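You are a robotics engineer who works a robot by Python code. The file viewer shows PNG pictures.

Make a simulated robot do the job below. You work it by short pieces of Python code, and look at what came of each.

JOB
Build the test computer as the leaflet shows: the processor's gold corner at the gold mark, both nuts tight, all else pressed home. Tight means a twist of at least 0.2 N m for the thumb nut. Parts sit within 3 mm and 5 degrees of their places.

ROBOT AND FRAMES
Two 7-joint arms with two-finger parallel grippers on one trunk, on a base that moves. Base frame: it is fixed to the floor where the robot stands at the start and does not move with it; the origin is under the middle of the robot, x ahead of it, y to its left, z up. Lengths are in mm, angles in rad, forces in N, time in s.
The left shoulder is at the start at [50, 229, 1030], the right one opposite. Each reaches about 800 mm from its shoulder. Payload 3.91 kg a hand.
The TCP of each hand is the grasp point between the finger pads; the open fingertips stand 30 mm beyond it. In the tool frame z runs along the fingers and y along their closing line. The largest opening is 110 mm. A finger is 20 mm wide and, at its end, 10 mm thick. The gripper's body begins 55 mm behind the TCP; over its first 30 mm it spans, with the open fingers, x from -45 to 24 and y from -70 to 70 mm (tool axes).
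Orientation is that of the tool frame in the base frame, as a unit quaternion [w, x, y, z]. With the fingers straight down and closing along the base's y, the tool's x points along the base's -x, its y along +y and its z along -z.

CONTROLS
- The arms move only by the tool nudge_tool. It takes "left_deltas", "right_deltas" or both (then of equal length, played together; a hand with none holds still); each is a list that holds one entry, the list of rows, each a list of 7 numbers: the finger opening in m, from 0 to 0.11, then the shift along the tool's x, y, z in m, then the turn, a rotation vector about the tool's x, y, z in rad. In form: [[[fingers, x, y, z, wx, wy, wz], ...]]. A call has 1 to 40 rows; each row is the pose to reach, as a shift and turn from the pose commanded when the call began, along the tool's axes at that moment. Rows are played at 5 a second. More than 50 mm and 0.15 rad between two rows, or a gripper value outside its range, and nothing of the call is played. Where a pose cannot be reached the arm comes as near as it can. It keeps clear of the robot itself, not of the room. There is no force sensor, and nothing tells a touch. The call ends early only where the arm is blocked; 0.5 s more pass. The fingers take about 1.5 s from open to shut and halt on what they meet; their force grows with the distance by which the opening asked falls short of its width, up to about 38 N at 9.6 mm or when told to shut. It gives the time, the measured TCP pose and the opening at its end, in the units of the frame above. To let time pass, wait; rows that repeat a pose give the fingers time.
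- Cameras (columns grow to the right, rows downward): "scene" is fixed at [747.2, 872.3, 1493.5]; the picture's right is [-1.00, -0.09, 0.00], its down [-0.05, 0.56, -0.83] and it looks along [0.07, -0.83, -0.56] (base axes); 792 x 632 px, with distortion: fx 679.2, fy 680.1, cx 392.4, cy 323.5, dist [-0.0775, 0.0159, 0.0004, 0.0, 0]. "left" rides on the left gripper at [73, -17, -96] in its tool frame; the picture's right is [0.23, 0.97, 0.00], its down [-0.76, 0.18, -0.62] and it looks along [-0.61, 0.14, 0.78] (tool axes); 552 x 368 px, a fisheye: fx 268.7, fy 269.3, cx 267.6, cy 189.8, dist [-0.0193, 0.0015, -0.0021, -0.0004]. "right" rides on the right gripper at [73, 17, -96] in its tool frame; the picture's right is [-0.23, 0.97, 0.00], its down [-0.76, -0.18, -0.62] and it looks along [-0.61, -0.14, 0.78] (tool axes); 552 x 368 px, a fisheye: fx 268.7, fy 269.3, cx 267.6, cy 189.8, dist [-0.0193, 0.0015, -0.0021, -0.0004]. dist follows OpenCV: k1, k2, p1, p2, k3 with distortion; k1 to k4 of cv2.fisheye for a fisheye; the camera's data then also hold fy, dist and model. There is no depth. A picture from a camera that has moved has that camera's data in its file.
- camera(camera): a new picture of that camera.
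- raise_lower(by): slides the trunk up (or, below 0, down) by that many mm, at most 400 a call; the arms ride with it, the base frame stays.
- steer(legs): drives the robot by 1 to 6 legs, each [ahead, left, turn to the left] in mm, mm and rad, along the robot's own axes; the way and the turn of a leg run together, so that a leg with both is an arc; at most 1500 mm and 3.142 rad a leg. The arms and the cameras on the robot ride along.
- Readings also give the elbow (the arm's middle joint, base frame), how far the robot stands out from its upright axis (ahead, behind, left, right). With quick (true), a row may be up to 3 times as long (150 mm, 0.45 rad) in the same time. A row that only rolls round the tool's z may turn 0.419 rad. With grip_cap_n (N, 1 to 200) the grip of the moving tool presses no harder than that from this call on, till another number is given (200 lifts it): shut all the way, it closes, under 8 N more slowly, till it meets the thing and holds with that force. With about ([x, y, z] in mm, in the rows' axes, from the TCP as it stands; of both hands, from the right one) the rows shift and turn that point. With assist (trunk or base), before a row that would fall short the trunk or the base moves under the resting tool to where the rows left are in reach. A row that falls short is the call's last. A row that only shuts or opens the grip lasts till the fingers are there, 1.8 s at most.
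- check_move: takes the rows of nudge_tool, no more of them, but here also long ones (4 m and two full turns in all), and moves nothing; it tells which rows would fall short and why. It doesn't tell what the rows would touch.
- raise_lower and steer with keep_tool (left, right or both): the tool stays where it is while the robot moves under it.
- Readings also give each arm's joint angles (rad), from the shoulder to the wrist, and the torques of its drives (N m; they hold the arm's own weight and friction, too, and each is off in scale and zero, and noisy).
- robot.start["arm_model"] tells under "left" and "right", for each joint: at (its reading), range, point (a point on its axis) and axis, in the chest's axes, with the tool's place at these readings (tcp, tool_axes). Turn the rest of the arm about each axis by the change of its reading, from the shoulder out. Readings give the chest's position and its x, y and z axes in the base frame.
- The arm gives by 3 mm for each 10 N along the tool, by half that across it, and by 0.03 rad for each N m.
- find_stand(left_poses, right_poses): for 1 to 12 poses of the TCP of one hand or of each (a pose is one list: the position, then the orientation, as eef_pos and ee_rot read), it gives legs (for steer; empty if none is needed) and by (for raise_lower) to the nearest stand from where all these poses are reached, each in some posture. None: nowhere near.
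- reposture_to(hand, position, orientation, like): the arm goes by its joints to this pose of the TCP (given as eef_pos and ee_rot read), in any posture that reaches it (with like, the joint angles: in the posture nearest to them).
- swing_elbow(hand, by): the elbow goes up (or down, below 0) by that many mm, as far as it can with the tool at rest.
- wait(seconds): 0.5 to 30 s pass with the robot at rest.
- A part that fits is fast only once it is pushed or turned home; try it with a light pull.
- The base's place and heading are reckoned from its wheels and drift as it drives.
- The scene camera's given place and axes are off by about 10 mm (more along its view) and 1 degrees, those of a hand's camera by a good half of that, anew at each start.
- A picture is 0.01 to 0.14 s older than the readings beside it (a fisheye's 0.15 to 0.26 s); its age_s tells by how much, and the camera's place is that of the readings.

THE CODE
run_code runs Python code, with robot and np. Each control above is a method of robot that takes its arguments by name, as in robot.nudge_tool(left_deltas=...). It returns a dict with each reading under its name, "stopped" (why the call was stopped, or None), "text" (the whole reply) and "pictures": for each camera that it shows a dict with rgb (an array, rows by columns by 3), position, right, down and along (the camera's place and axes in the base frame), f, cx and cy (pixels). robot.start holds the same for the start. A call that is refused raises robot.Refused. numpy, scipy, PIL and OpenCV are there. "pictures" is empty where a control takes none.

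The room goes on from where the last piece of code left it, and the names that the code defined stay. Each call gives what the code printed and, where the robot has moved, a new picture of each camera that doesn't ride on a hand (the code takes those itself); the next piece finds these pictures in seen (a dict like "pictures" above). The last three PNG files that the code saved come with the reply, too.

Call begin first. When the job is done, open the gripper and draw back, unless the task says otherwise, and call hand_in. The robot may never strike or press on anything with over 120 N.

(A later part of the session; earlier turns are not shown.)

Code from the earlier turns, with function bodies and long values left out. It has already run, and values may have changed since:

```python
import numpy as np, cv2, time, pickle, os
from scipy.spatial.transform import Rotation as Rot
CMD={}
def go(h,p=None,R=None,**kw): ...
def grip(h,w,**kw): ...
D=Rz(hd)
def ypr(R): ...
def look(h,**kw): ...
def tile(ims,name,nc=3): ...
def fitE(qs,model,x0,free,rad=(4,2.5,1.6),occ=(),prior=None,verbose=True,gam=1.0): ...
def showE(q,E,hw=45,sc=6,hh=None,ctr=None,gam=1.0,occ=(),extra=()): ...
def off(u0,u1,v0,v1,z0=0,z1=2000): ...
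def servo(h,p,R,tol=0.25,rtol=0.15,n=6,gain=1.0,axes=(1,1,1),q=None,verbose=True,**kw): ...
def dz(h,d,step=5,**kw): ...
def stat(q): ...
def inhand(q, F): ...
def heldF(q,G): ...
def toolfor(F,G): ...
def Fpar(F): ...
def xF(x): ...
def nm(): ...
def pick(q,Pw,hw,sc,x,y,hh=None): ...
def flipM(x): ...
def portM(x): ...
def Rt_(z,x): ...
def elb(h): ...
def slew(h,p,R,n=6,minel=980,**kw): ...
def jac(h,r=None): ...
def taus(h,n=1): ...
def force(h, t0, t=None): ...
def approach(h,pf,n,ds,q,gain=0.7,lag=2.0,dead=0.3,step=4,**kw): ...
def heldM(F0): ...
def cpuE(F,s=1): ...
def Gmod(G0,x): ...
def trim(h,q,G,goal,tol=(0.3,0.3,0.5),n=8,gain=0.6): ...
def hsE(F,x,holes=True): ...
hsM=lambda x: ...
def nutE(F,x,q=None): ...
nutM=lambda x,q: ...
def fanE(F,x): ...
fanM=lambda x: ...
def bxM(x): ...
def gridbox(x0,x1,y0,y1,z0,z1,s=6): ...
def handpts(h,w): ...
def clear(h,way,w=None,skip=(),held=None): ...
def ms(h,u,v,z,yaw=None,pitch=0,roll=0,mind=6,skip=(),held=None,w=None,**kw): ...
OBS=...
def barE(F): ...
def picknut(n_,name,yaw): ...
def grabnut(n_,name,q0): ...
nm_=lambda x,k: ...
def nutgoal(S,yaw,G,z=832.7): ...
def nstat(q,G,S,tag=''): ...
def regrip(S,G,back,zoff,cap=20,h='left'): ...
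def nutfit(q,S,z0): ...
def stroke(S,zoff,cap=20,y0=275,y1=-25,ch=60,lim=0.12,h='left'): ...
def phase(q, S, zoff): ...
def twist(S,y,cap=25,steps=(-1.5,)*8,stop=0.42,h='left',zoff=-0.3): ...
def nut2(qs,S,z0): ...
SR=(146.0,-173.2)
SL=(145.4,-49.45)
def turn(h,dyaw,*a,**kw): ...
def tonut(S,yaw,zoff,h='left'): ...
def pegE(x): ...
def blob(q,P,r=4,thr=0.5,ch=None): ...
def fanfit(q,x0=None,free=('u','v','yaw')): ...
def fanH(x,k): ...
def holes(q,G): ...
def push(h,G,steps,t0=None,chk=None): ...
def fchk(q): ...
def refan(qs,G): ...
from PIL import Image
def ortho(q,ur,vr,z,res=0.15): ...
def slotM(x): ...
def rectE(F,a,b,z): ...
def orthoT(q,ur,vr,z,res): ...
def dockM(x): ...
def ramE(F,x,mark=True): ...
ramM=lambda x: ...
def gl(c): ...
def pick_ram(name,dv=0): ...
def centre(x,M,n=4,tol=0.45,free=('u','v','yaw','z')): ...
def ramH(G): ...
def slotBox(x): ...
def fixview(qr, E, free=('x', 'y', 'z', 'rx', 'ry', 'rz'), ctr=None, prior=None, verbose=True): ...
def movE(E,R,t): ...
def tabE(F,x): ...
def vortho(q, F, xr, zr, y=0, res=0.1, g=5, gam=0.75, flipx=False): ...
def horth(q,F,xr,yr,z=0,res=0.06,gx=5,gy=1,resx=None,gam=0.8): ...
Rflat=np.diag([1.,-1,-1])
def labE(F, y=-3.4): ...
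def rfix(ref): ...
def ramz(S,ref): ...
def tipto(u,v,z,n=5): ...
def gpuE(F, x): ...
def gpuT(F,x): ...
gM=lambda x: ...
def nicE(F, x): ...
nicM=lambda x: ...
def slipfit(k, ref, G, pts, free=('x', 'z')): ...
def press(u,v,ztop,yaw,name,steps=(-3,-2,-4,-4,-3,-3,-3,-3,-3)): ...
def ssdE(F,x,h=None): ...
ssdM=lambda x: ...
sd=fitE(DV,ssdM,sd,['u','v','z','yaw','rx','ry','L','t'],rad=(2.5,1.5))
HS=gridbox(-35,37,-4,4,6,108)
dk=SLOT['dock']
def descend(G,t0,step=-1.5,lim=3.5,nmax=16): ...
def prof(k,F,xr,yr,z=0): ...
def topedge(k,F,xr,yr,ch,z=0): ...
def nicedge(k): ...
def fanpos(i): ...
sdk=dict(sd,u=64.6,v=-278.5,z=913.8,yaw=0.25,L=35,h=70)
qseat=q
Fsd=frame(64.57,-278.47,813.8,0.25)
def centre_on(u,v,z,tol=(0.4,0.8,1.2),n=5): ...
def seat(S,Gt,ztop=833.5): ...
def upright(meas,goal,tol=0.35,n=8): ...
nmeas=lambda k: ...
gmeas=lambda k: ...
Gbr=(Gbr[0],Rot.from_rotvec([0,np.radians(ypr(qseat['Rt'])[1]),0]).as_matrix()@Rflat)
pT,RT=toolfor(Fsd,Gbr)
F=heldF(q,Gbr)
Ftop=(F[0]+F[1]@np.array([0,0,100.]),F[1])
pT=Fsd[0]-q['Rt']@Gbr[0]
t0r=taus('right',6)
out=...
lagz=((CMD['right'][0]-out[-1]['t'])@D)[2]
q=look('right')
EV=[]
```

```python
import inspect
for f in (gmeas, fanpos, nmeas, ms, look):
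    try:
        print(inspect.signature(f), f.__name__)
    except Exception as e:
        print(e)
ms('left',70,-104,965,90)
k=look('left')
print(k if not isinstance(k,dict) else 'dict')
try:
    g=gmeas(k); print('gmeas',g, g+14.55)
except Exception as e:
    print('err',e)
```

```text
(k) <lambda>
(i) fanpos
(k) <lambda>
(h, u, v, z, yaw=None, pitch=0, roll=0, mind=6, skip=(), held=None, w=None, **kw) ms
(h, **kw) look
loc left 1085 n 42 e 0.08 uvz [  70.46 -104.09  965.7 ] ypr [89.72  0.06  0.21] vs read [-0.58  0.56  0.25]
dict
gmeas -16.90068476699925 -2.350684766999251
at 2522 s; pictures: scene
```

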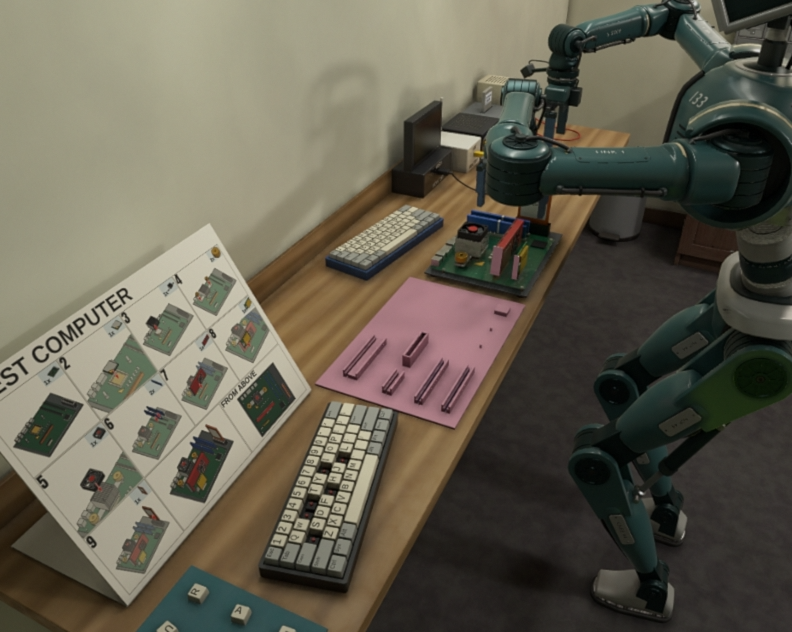

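```python
from PIL import Image
Image.fromarray(k['rgb']).resize((1104,736),Image.LANCZOS).save(nm()) if 'rgb' in k else print(k.keys())
ms('left',146,-60,975,90)
k2=look('left')
print([x for x in k2.keys()])
try:
    print('fan',fanpos(k2['id']))
except Exception as e:
    print('err',e)
Image.fromarray(k2['rgb']).resize((1104,736),Image.LANCZOS).save(nm())
```

```text
loc left 1086 n 28 e 0.14 uvz [145.72 -60.92 974.95] ypr [89.67 -0.02  0.19] vs read [-0.76 -1.07 -0.22]
['position', 'right', 'down', 'along', 'f', 'cx', 'cy', 'fy', 'dist', 'model', 'age_s', 'rgb', 'cam', 'tag', 'id', 'tcp', 'R', 'w', 'q', 'mask', 'g', 't', 'Rt', 'raw', 'sd', 'n', 'e']
1086 tcp [145.72 -60.92 974.95] w 110.0 fan 144.78 -110.16 res 0.11 4
fan None
at 2524 s; pictures: scene, p099.png, p100.png
```

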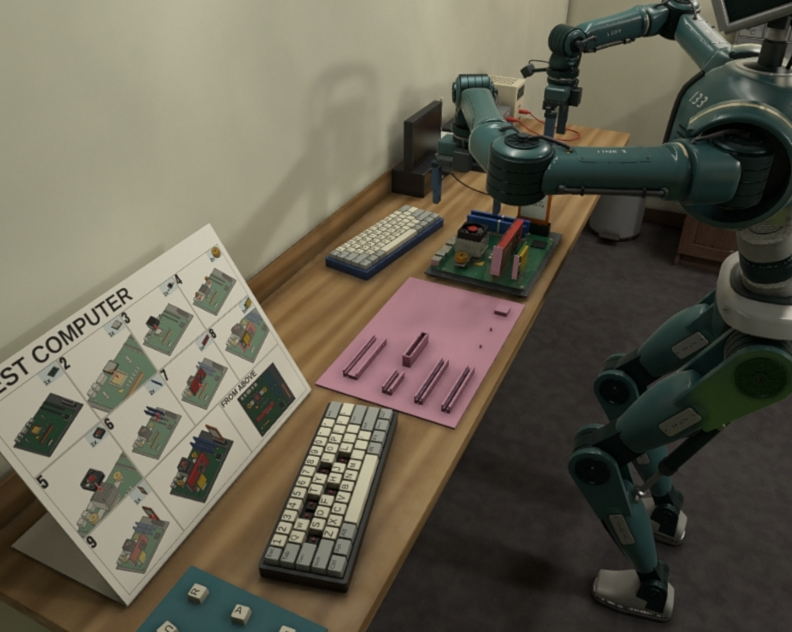

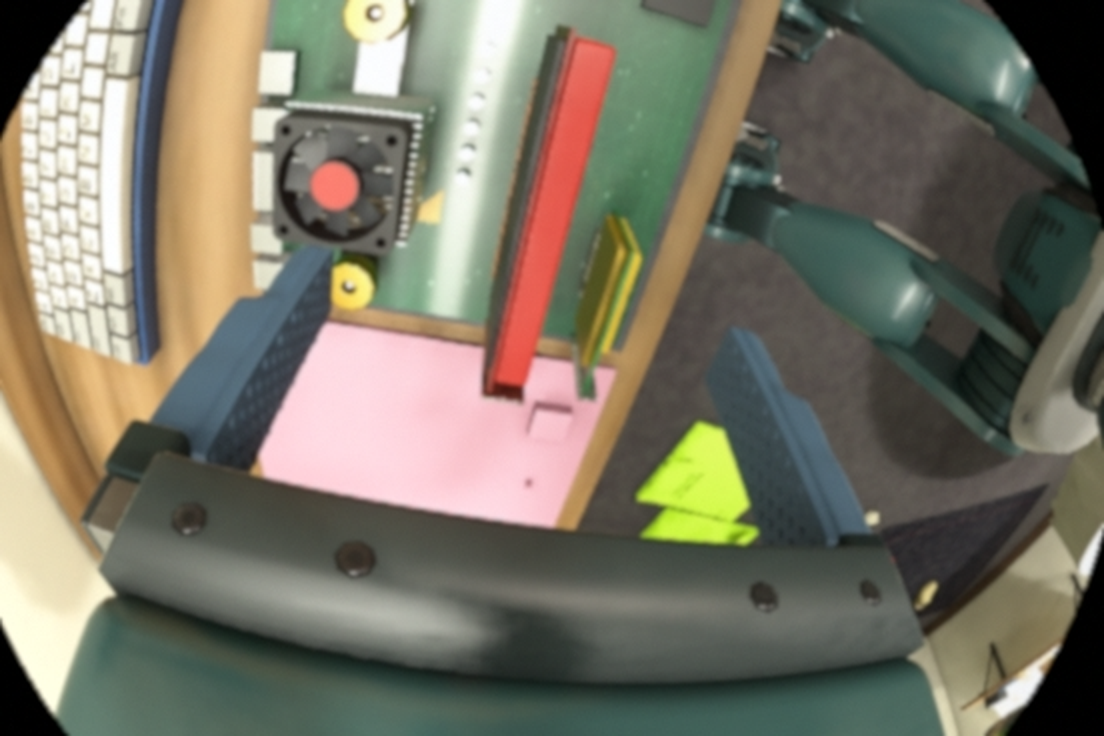

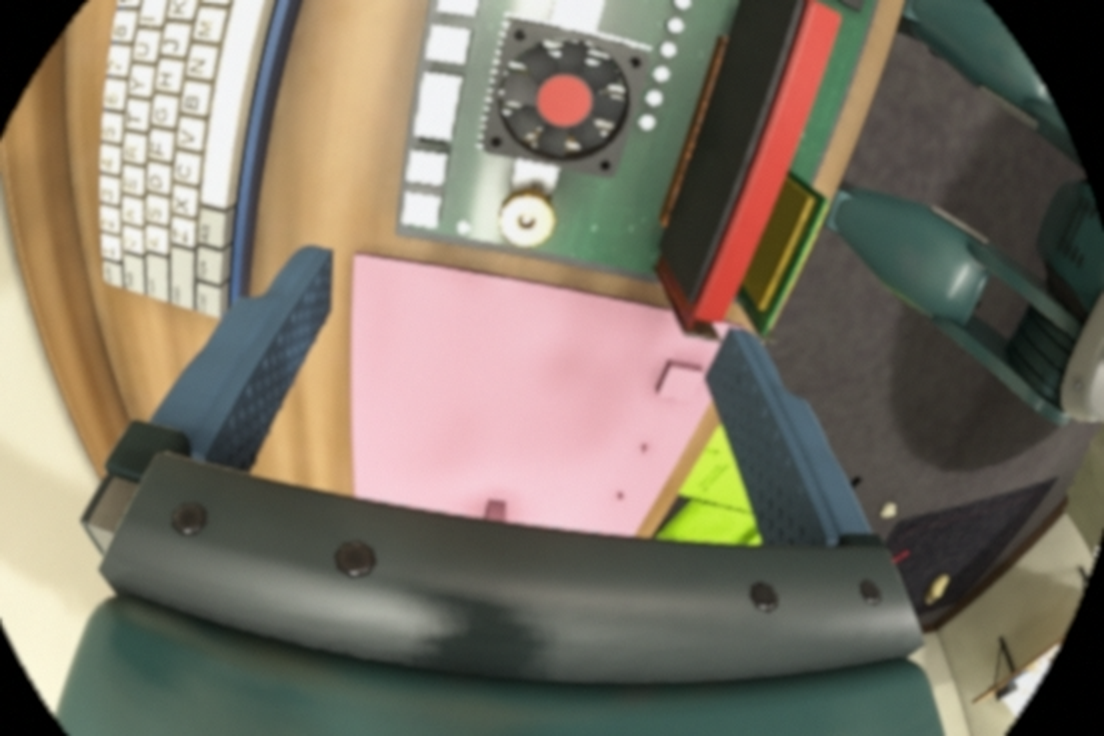

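```python
ms('left',60,120,1020,90,step=20)
r=robot.wait(seconds=3)
print(r['text'][:900])
s=robot.camera(camera='scene')['pictures']['scene']['rgb']
Image.fromarray(s[190:310,410:580]).resize((1020,720),Image.LANCZOS).save(nm())
```

```text
t: 2529.5
left_eef_pos: [691.9, -121.2, 1021.1]
left_ee_rot: [-0.001, -0.57, 0.821, 0.001]
left_gripper_width: 110.0
left_joint angles: [1.607, 1.155, -1.375, 1.991, -1.459, 1.775, -0.728]
left_joint torques: [10.55, 0.5, 5.99, -0.75, -0.14, -0.1, 0.03]
left_elbow: [570.3, 148.0, 1152.0]
right_eef_pos: [514.1, -640.8, 1002.5]
right_ee_rot: [-0.001, 0.985, -0.173, 0.0]
right_gripper_width: 109.8
right_joint angles: [2.08, 0.984, -2.021, 1.986, -1.326, 1.447, 0.922]
right_joint torques: [9.81, -1.85, 3.73, -1.6, -0.06, -0.11, 0.09]
right_elbow: [251.0, -785.4, 1225.5]
trunk travel left (down, up): [-361.0, 142.0]
robot x, y, heading: [216.0, -258.8, -0.355]
stands out: [513.0, 295.0, 570.0, 547.0]
chest position: [212.3, -263.1, 1141.3]
chest axes: [[0.9392, -0.3433, 0.0], [0.3433, 0.9392, 0.0], [0.0, 0.0, 1.0]]
at 2529 s; pictures: scene, p101.png
```

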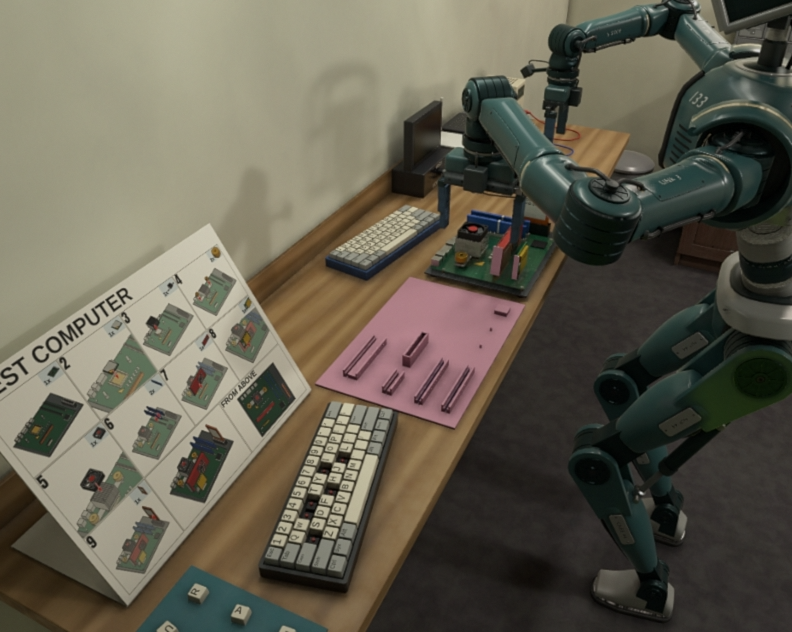

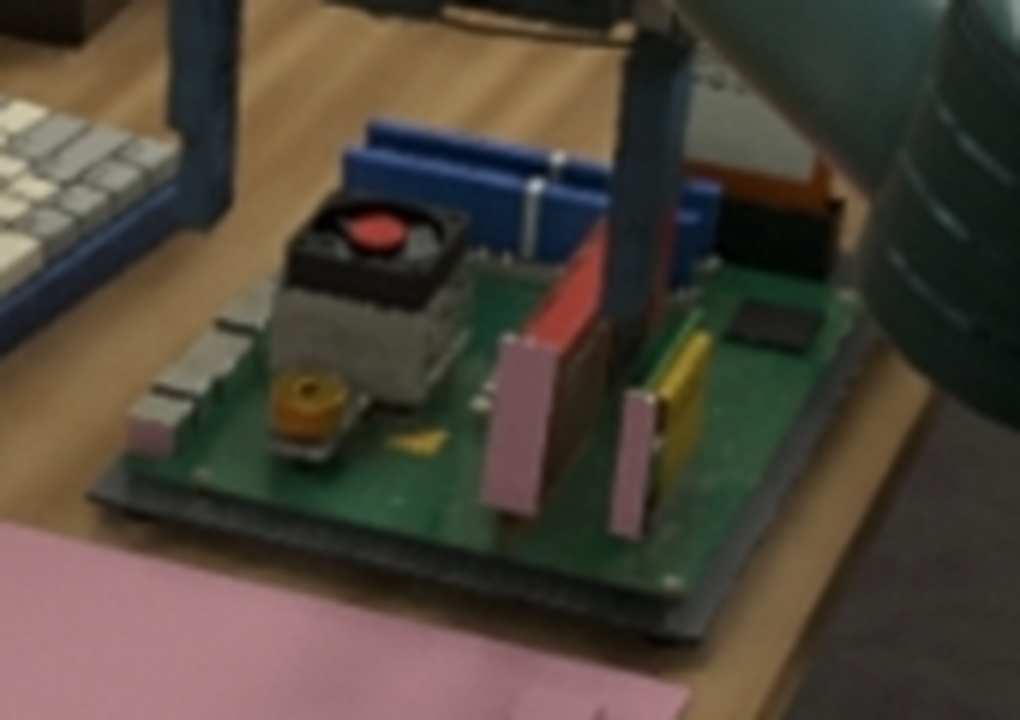

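Request:
hand_in()

```text
Handed in.
```

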